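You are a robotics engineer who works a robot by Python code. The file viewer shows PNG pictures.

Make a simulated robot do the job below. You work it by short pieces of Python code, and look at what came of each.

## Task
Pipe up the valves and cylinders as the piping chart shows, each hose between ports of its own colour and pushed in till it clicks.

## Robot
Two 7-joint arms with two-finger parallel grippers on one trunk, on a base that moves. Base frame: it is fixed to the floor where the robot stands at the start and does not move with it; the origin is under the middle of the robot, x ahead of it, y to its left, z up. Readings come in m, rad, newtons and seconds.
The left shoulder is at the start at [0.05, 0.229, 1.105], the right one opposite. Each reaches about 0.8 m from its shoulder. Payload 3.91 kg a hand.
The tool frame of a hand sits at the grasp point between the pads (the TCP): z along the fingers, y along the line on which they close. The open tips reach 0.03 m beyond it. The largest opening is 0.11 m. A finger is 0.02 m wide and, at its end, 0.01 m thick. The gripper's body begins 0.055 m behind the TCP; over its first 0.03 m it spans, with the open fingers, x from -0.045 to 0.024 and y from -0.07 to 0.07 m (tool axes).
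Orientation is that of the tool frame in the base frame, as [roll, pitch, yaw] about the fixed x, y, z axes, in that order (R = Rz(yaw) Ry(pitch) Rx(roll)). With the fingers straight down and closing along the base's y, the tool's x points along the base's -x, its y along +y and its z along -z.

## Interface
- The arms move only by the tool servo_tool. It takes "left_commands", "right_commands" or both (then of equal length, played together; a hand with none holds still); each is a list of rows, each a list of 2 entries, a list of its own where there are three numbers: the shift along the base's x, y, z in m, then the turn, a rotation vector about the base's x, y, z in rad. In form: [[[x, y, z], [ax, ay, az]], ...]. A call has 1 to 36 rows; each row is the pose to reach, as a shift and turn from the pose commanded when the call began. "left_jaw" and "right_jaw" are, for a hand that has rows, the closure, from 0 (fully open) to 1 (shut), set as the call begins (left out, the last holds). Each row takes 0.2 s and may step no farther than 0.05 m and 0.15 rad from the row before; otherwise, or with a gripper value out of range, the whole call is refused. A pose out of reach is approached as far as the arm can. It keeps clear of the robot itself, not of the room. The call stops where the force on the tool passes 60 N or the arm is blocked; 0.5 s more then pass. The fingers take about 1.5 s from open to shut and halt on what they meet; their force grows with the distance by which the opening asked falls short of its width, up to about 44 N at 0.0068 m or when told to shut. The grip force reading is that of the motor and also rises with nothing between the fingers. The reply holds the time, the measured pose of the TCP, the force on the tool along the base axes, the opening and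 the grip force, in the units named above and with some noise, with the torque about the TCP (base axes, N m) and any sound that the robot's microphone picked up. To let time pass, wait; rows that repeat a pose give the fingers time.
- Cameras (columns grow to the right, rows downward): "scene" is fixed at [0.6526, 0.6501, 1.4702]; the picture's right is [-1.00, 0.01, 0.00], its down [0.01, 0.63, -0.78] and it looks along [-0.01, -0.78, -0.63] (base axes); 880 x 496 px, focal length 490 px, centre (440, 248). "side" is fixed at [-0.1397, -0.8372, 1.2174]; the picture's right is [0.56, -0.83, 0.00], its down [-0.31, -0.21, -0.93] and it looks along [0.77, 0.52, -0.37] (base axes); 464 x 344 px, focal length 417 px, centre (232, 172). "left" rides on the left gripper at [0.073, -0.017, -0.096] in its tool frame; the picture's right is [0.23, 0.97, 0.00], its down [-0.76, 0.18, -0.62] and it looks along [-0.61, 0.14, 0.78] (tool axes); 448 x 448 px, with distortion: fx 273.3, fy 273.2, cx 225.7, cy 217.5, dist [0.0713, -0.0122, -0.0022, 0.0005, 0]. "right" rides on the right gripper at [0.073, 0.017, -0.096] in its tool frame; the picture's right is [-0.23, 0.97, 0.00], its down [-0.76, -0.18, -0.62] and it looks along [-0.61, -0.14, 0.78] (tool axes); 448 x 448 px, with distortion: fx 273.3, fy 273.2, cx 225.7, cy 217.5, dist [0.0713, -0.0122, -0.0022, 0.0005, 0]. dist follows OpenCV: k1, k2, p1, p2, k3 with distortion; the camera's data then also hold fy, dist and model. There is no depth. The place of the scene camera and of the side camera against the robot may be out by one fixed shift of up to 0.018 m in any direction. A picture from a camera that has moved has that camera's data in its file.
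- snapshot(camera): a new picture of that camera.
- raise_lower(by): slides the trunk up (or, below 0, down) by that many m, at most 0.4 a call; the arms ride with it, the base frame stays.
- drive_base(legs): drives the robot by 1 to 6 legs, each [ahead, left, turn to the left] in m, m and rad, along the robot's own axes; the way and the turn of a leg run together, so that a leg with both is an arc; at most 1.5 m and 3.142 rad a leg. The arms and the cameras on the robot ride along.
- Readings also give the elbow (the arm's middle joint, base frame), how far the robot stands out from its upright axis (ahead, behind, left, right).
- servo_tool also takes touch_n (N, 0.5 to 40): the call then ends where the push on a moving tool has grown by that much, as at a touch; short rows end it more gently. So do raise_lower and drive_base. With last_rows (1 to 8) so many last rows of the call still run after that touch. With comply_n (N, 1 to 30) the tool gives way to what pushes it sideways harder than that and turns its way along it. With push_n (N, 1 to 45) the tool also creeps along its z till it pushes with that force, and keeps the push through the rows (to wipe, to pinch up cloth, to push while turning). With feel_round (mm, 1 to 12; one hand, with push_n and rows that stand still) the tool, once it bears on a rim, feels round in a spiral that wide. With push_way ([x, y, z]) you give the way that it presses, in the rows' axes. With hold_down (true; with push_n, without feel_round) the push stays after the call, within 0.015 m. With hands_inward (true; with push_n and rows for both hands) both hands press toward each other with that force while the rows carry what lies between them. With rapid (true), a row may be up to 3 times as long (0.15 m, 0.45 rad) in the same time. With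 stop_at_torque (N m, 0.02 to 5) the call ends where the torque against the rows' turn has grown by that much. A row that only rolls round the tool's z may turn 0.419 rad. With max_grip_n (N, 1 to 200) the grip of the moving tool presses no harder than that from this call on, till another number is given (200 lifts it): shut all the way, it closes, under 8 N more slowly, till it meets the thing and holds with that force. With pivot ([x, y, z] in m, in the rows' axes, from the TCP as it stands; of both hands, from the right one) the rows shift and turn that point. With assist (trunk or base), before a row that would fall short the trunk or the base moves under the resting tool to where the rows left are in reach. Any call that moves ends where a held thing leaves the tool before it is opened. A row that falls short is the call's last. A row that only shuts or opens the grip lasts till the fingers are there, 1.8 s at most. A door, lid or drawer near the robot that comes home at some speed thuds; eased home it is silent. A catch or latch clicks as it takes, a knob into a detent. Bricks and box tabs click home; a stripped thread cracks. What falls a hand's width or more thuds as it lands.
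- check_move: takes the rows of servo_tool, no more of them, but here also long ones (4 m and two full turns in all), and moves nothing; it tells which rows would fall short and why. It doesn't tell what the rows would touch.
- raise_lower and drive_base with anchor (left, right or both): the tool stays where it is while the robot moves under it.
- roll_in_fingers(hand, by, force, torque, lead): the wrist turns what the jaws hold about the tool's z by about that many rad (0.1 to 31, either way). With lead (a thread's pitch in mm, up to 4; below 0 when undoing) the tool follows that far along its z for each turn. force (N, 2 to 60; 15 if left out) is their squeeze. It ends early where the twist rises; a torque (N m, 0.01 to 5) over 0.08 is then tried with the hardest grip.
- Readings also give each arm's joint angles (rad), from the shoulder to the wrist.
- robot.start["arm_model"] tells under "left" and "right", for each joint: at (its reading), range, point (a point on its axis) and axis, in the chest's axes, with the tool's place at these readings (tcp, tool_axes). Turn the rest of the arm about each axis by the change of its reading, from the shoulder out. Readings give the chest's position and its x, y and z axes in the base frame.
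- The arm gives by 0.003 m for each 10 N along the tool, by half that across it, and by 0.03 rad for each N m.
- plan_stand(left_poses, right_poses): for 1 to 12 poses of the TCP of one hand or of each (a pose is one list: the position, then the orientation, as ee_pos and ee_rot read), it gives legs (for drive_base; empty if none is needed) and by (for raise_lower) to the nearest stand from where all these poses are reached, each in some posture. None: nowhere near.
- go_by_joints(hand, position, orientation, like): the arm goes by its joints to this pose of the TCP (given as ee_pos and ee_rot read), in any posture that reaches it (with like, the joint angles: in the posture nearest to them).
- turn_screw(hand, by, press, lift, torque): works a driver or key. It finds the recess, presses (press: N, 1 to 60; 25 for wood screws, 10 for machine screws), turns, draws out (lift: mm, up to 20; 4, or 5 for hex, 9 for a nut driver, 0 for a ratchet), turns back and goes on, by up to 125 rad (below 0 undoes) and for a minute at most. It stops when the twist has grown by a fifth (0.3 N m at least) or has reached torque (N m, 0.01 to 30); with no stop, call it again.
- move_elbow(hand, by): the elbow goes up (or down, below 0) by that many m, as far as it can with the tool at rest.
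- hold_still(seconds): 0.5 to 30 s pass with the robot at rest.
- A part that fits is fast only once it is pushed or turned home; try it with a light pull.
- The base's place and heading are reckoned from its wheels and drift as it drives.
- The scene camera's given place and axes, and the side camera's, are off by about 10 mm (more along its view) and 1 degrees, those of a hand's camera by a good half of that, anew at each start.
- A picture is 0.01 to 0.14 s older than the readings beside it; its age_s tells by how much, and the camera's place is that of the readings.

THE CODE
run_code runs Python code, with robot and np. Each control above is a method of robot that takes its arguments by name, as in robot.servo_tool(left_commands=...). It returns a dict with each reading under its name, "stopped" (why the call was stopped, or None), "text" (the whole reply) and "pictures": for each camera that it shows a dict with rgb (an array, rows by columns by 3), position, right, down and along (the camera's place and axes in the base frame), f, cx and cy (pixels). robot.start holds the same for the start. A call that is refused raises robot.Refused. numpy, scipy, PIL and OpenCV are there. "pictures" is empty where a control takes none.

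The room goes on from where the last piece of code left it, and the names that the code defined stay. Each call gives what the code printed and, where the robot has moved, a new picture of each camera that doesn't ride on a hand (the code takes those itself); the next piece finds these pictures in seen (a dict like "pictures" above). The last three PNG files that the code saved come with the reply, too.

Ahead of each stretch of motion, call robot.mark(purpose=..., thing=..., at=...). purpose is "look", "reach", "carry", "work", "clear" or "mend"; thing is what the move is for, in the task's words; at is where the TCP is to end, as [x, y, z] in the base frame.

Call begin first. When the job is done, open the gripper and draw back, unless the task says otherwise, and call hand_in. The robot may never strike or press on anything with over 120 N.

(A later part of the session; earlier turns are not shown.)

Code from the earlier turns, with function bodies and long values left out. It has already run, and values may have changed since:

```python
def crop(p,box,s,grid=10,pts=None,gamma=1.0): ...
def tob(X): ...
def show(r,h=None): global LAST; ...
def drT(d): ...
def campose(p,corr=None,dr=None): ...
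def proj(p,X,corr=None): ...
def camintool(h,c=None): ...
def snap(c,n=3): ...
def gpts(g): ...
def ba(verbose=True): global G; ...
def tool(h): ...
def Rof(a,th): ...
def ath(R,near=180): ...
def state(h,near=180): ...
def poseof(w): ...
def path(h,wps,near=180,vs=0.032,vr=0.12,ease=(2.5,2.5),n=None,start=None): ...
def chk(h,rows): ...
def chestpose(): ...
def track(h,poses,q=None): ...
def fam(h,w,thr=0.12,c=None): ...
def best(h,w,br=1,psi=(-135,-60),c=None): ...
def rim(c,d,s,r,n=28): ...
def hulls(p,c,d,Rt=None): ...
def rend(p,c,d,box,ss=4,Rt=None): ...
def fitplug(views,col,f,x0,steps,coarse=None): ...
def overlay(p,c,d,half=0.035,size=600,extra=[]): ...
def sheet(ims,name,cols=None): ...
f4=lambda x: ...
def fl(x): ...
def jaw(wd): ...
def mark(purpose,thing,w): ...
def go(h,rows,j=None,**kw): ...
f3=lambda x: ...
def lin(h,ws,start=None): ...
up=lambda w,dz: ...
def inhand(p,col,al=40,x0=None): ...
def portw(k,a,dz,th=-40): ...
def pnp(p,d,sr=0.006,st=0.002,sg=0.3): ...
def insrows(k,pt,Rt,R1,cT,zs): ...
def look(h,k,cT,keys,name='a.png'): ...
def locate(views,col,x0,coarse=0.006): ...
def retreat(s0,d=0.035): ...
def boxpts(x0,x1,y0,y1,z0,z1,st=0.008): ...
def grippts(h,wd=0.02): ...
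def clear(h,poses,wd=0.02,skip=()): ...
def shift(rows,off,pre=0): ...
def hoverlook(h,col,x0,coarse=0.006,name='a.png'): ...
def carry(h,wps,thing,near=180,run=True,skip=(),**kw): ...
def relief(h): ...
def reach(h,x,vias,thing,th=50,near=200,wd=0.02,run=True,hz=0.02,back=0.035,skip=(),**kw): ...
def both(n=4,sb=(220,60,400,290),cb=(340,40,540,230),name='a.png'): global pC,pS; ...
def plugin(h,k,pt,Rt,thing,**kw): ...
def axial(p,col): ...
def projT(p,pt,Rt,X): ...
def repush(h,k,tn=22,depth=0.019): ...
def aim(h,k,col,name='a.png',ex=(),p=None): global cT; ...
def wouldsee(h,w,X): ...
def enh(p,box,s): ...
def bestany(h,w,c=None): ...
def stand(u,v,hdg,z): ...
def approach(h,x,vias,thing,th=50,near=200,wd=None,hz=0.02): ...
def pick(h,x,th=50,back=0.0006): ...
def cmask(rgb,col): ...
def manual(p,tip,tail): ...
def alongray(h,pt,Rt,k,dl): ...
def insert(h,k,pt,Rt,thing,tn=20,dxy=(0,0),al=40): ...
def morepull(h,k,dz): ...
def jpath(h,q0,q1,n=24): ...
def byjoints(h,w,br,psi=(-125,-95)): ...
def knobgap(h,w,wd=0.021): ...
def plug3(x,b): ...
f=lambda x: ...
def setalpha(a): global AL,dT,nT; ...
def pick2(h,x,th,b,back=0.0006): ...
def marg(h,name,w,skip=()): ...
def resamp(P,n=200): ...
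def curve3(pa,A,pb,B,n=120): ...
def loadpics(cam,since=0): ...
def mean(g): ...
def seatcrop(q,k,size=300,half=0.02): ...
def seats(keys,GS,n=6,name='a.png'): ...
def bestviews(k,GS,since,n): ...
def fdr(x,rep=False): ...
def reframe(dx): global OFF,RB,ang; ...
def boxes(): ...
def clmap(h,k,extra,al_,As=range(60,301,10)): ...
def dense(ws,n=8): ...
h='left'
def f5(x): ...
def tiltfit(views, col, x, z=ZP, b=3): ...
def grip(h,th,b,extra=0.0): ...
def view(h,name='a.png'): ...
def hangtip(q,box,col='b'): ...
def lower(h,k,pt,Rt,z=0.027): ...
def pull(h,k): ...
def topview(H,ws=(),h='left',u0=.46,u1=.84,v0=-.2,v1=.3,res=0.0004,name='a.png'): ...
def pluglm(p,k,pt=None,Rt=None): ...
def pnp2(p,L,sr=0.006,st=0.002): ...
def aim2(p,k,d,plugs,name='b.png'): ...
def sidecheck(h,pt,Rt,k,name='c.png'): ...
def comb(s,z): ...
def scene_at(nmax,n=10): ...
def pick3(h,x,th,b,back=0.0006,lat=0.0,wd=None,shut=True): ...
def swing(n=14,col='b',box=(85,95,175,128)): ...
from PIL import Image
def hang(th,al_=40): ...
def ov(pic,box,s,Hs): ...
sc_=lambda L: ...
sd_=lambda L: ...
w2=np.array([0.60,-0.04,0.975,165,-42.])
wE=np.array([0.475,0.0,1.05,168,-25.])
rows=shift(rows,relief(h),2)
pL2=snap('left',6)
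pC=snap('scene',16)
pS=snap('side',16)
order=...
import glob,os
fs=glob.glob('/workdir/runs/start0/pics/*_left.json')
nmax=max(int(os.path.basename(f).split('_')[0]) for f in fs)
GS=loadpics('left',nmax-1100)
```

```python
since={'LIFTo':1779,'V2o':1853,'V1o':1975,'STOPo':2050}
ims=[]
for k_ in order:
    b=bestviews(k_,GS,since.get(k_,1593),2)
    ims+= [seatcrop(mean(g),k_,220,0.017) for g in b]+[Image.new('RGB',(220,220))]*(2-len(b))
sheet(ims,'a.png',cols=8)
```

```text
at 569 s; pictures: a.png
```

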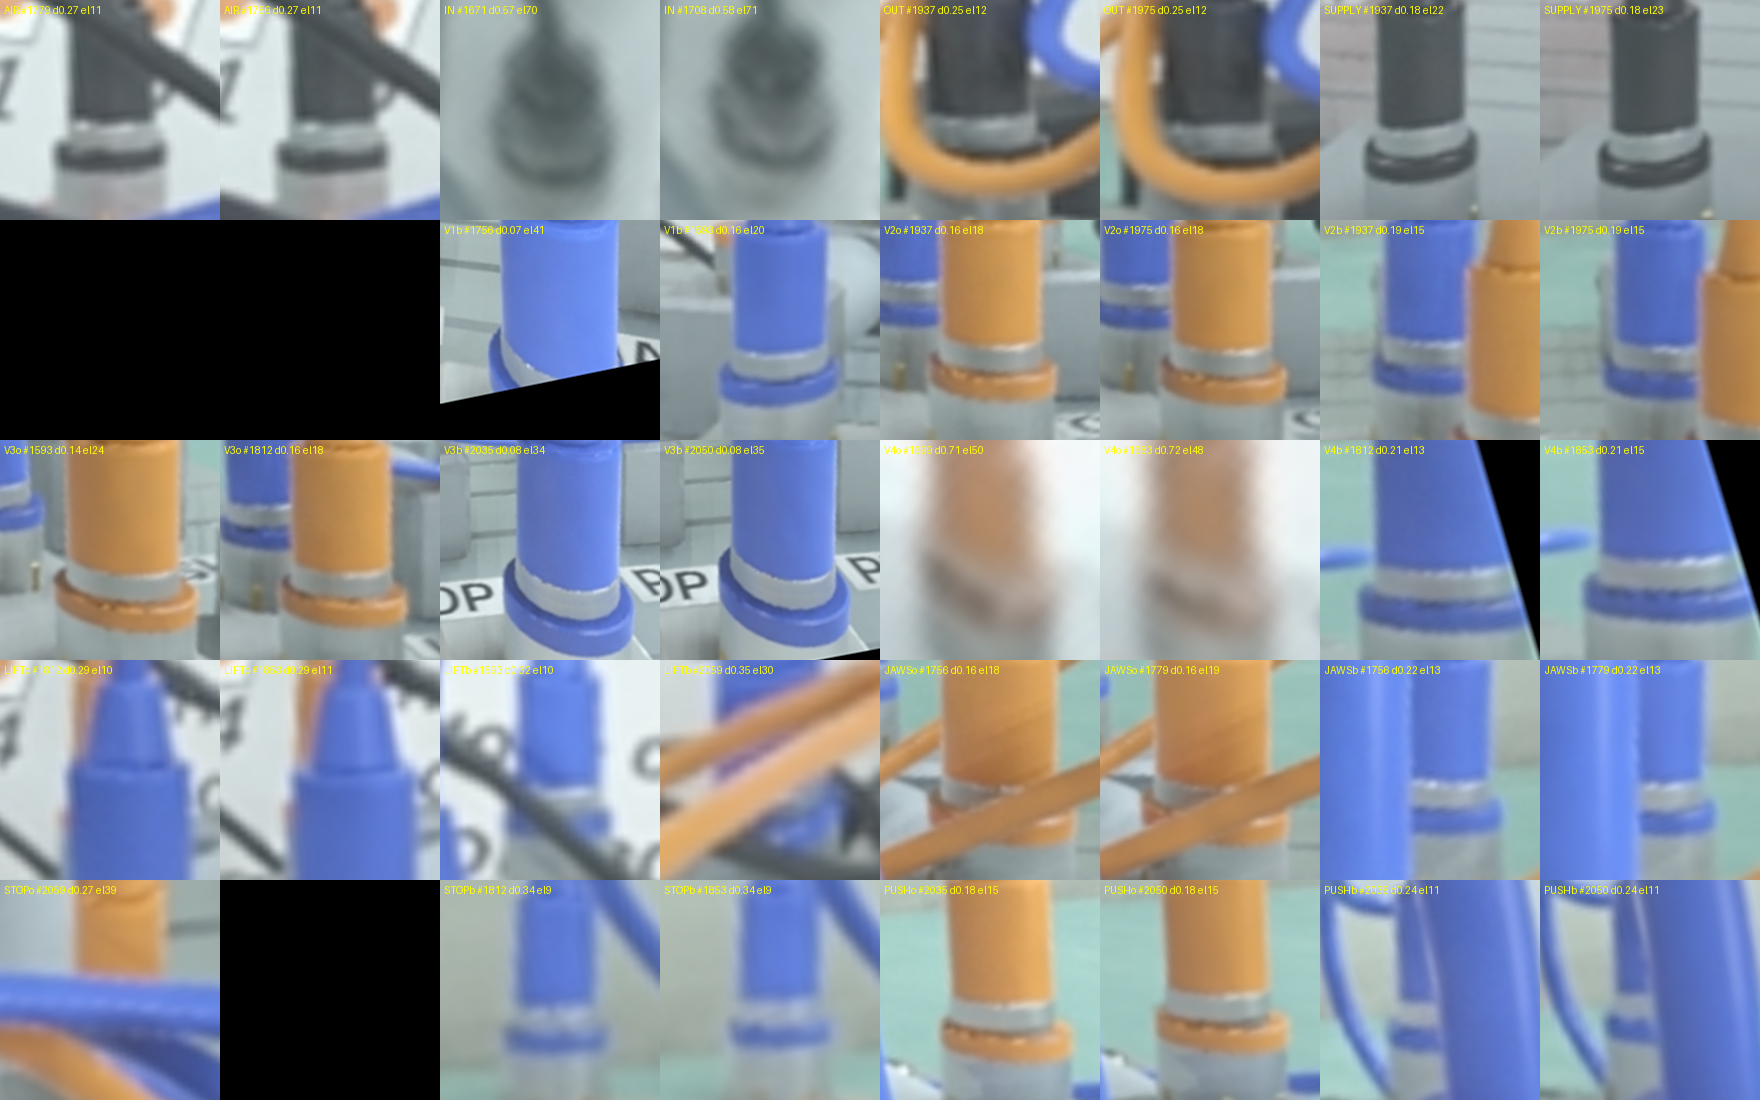

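```python
rows,poses=path(h,[wE],near=165); zr=[[[0,0,0],[0,0,0]] for _ in rows]
print(len(rows),robot.check_move(left_commands=rows,right_commands=zr)['text'],clear(h,poses,0.11))
mark('clear','the piped board',wE)
r=robot.servo_tool(left_commands=rows,right_commands=zr,left_jaw=0.0,right_jaw=0.0); show(r)
pL3=snap('left',6); pC=snap('scene',12); pS=snap('side',12)
sheet([crop(pC,(335,125,545,335),900/210,gamma=.85),crop(pS,(100,50,310,260),900/210,gamma=.85)],'a.png')
crop(pL3,(0,0,448,448),2,grid=20,gamma=.85).save('b.png')
```

```text
8 every row is in reach {'body': (150.0, 'V1oplug', 0), 'cam': (156.7, 'V2oplug', 0), 'wrist': (188.0, 'V1oplug', 0), 'fing': (98.1, 'V3bplug', 0)}
clock: 571.1
left_ee_pos: [0.4265, -0.1724, 1.0708]
left_ee_rot: [-3.14, 0.44, 2.539]
left_contact_force: [0.1, 0.8, -0.6]
left_ft_torque: [-0.02, -0.01, -0.01]
left_width: 0.1099
left_gripper_force: 0.0
left_joint angles: [1.869, 0.028, -1.62, 1.836, -1.658, 1.702, -0.986]
left_elbow: [0.6293, 0.0019, 1.2709]
right_ee_pos: [0.1757, -0.259, 1.024]
right_ee_rot: [3.133, -0.214, 1.242]
right_contact_force: [1.1, -0.1, 0.7]
right_ft_torque: [-0.01, 0.03, 0.0]
right_width: 0.11
right_gripper_force: 0.0
right_joint angles: [1.641, 1.452, -1.531, 2.231, 1.855, -1.613, 1.716]
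right_elbow: [-0.1299, -0.2162, 1.185]
left joints allow a turn about the tool's z of: [1.92, -4.014]
right joints allow a turn about the tool's z of: [1.222, -4.712]
trunk travel left (down, up): [-0.399, 0.104]
robot x, y, heading: [0.2526, 0.1654, -0.972]
stands out: [0.421, 0.295, 0.295, 0.597]
chest position: [0.2554, 0.1675, 1.1794]
chest axes: [[0.5589, -0.8292, 0.0], [0.8292, 0.5589, -0.0002], [0.0001, 0.0001, 1.0]]
at 571 s; pictures: scene, side, a.png, b.png
```

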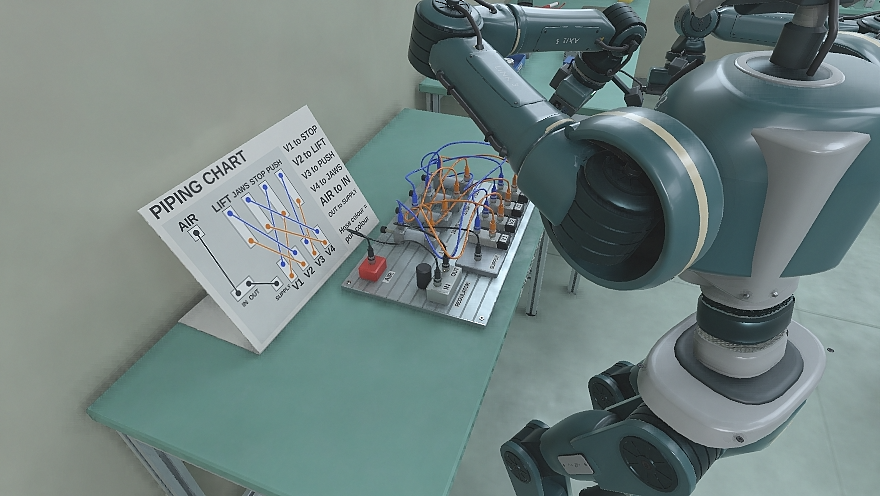

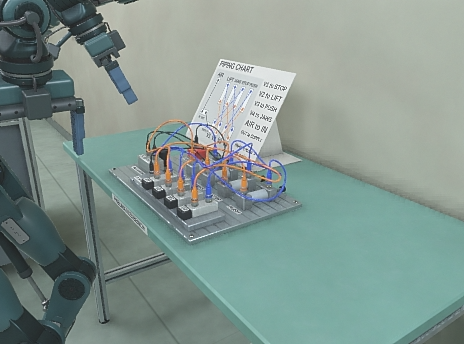

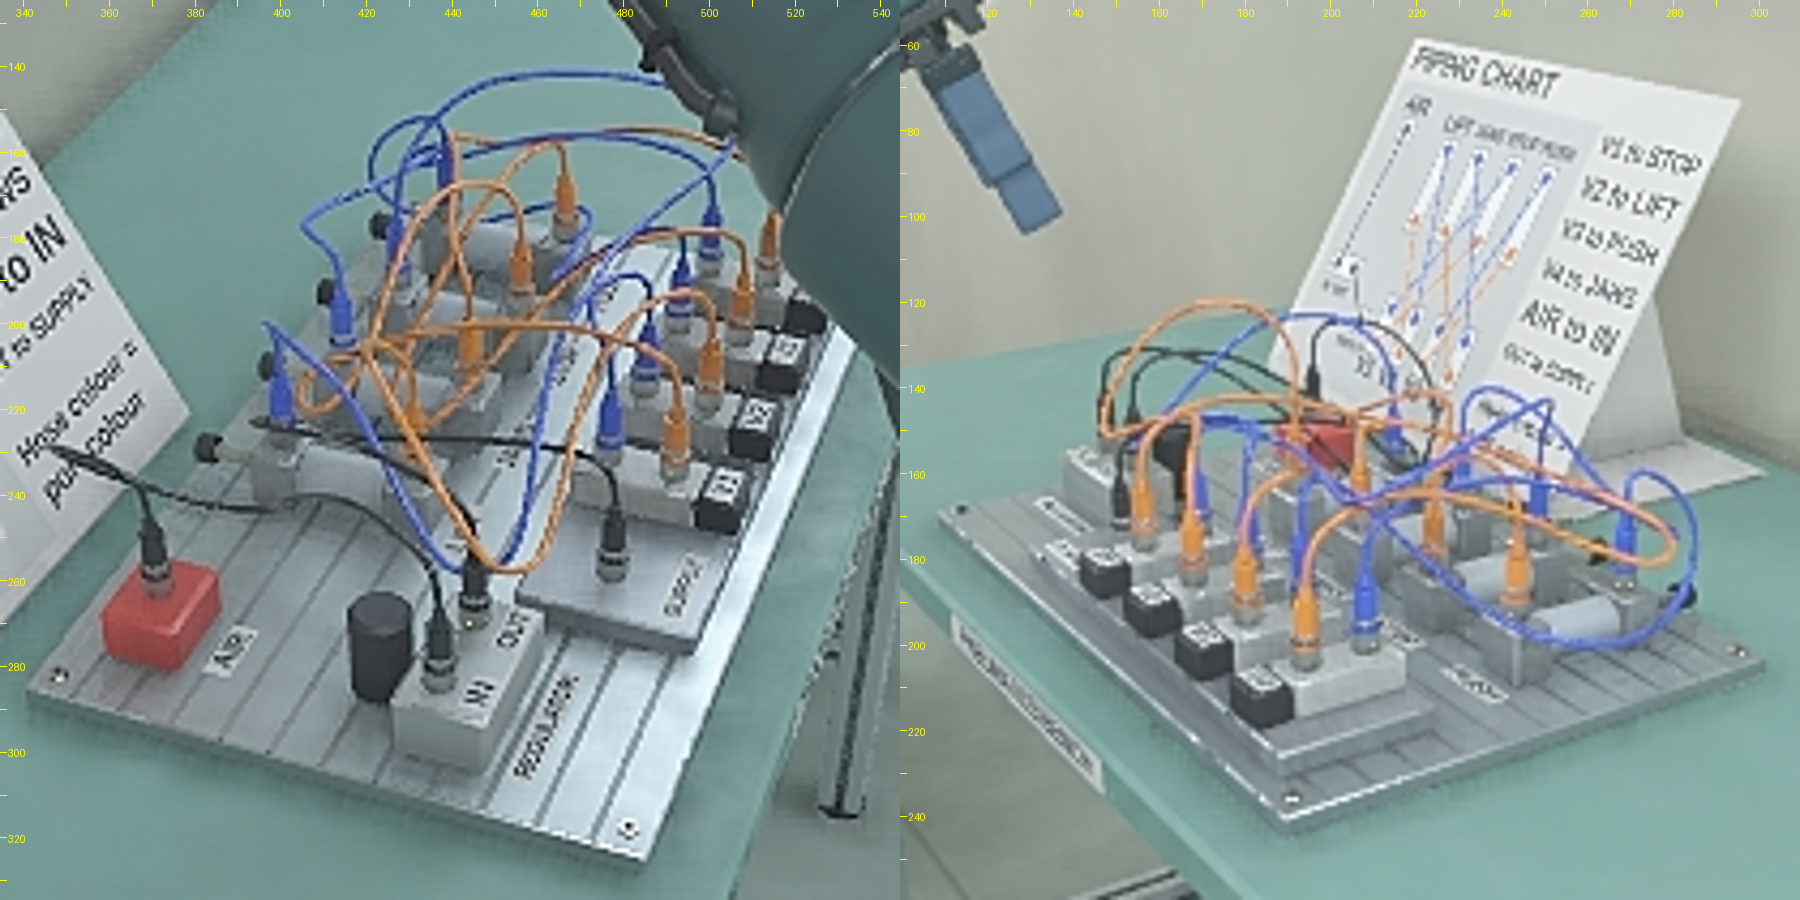

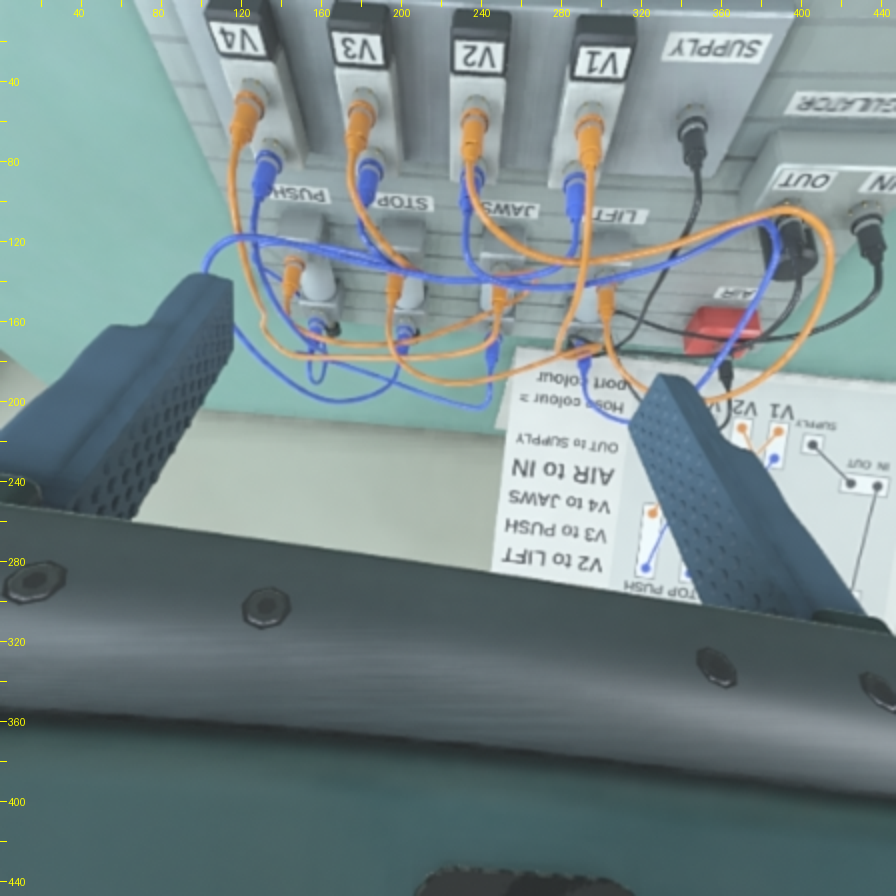

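Request:
hand_in()

```text
Handed in.
```

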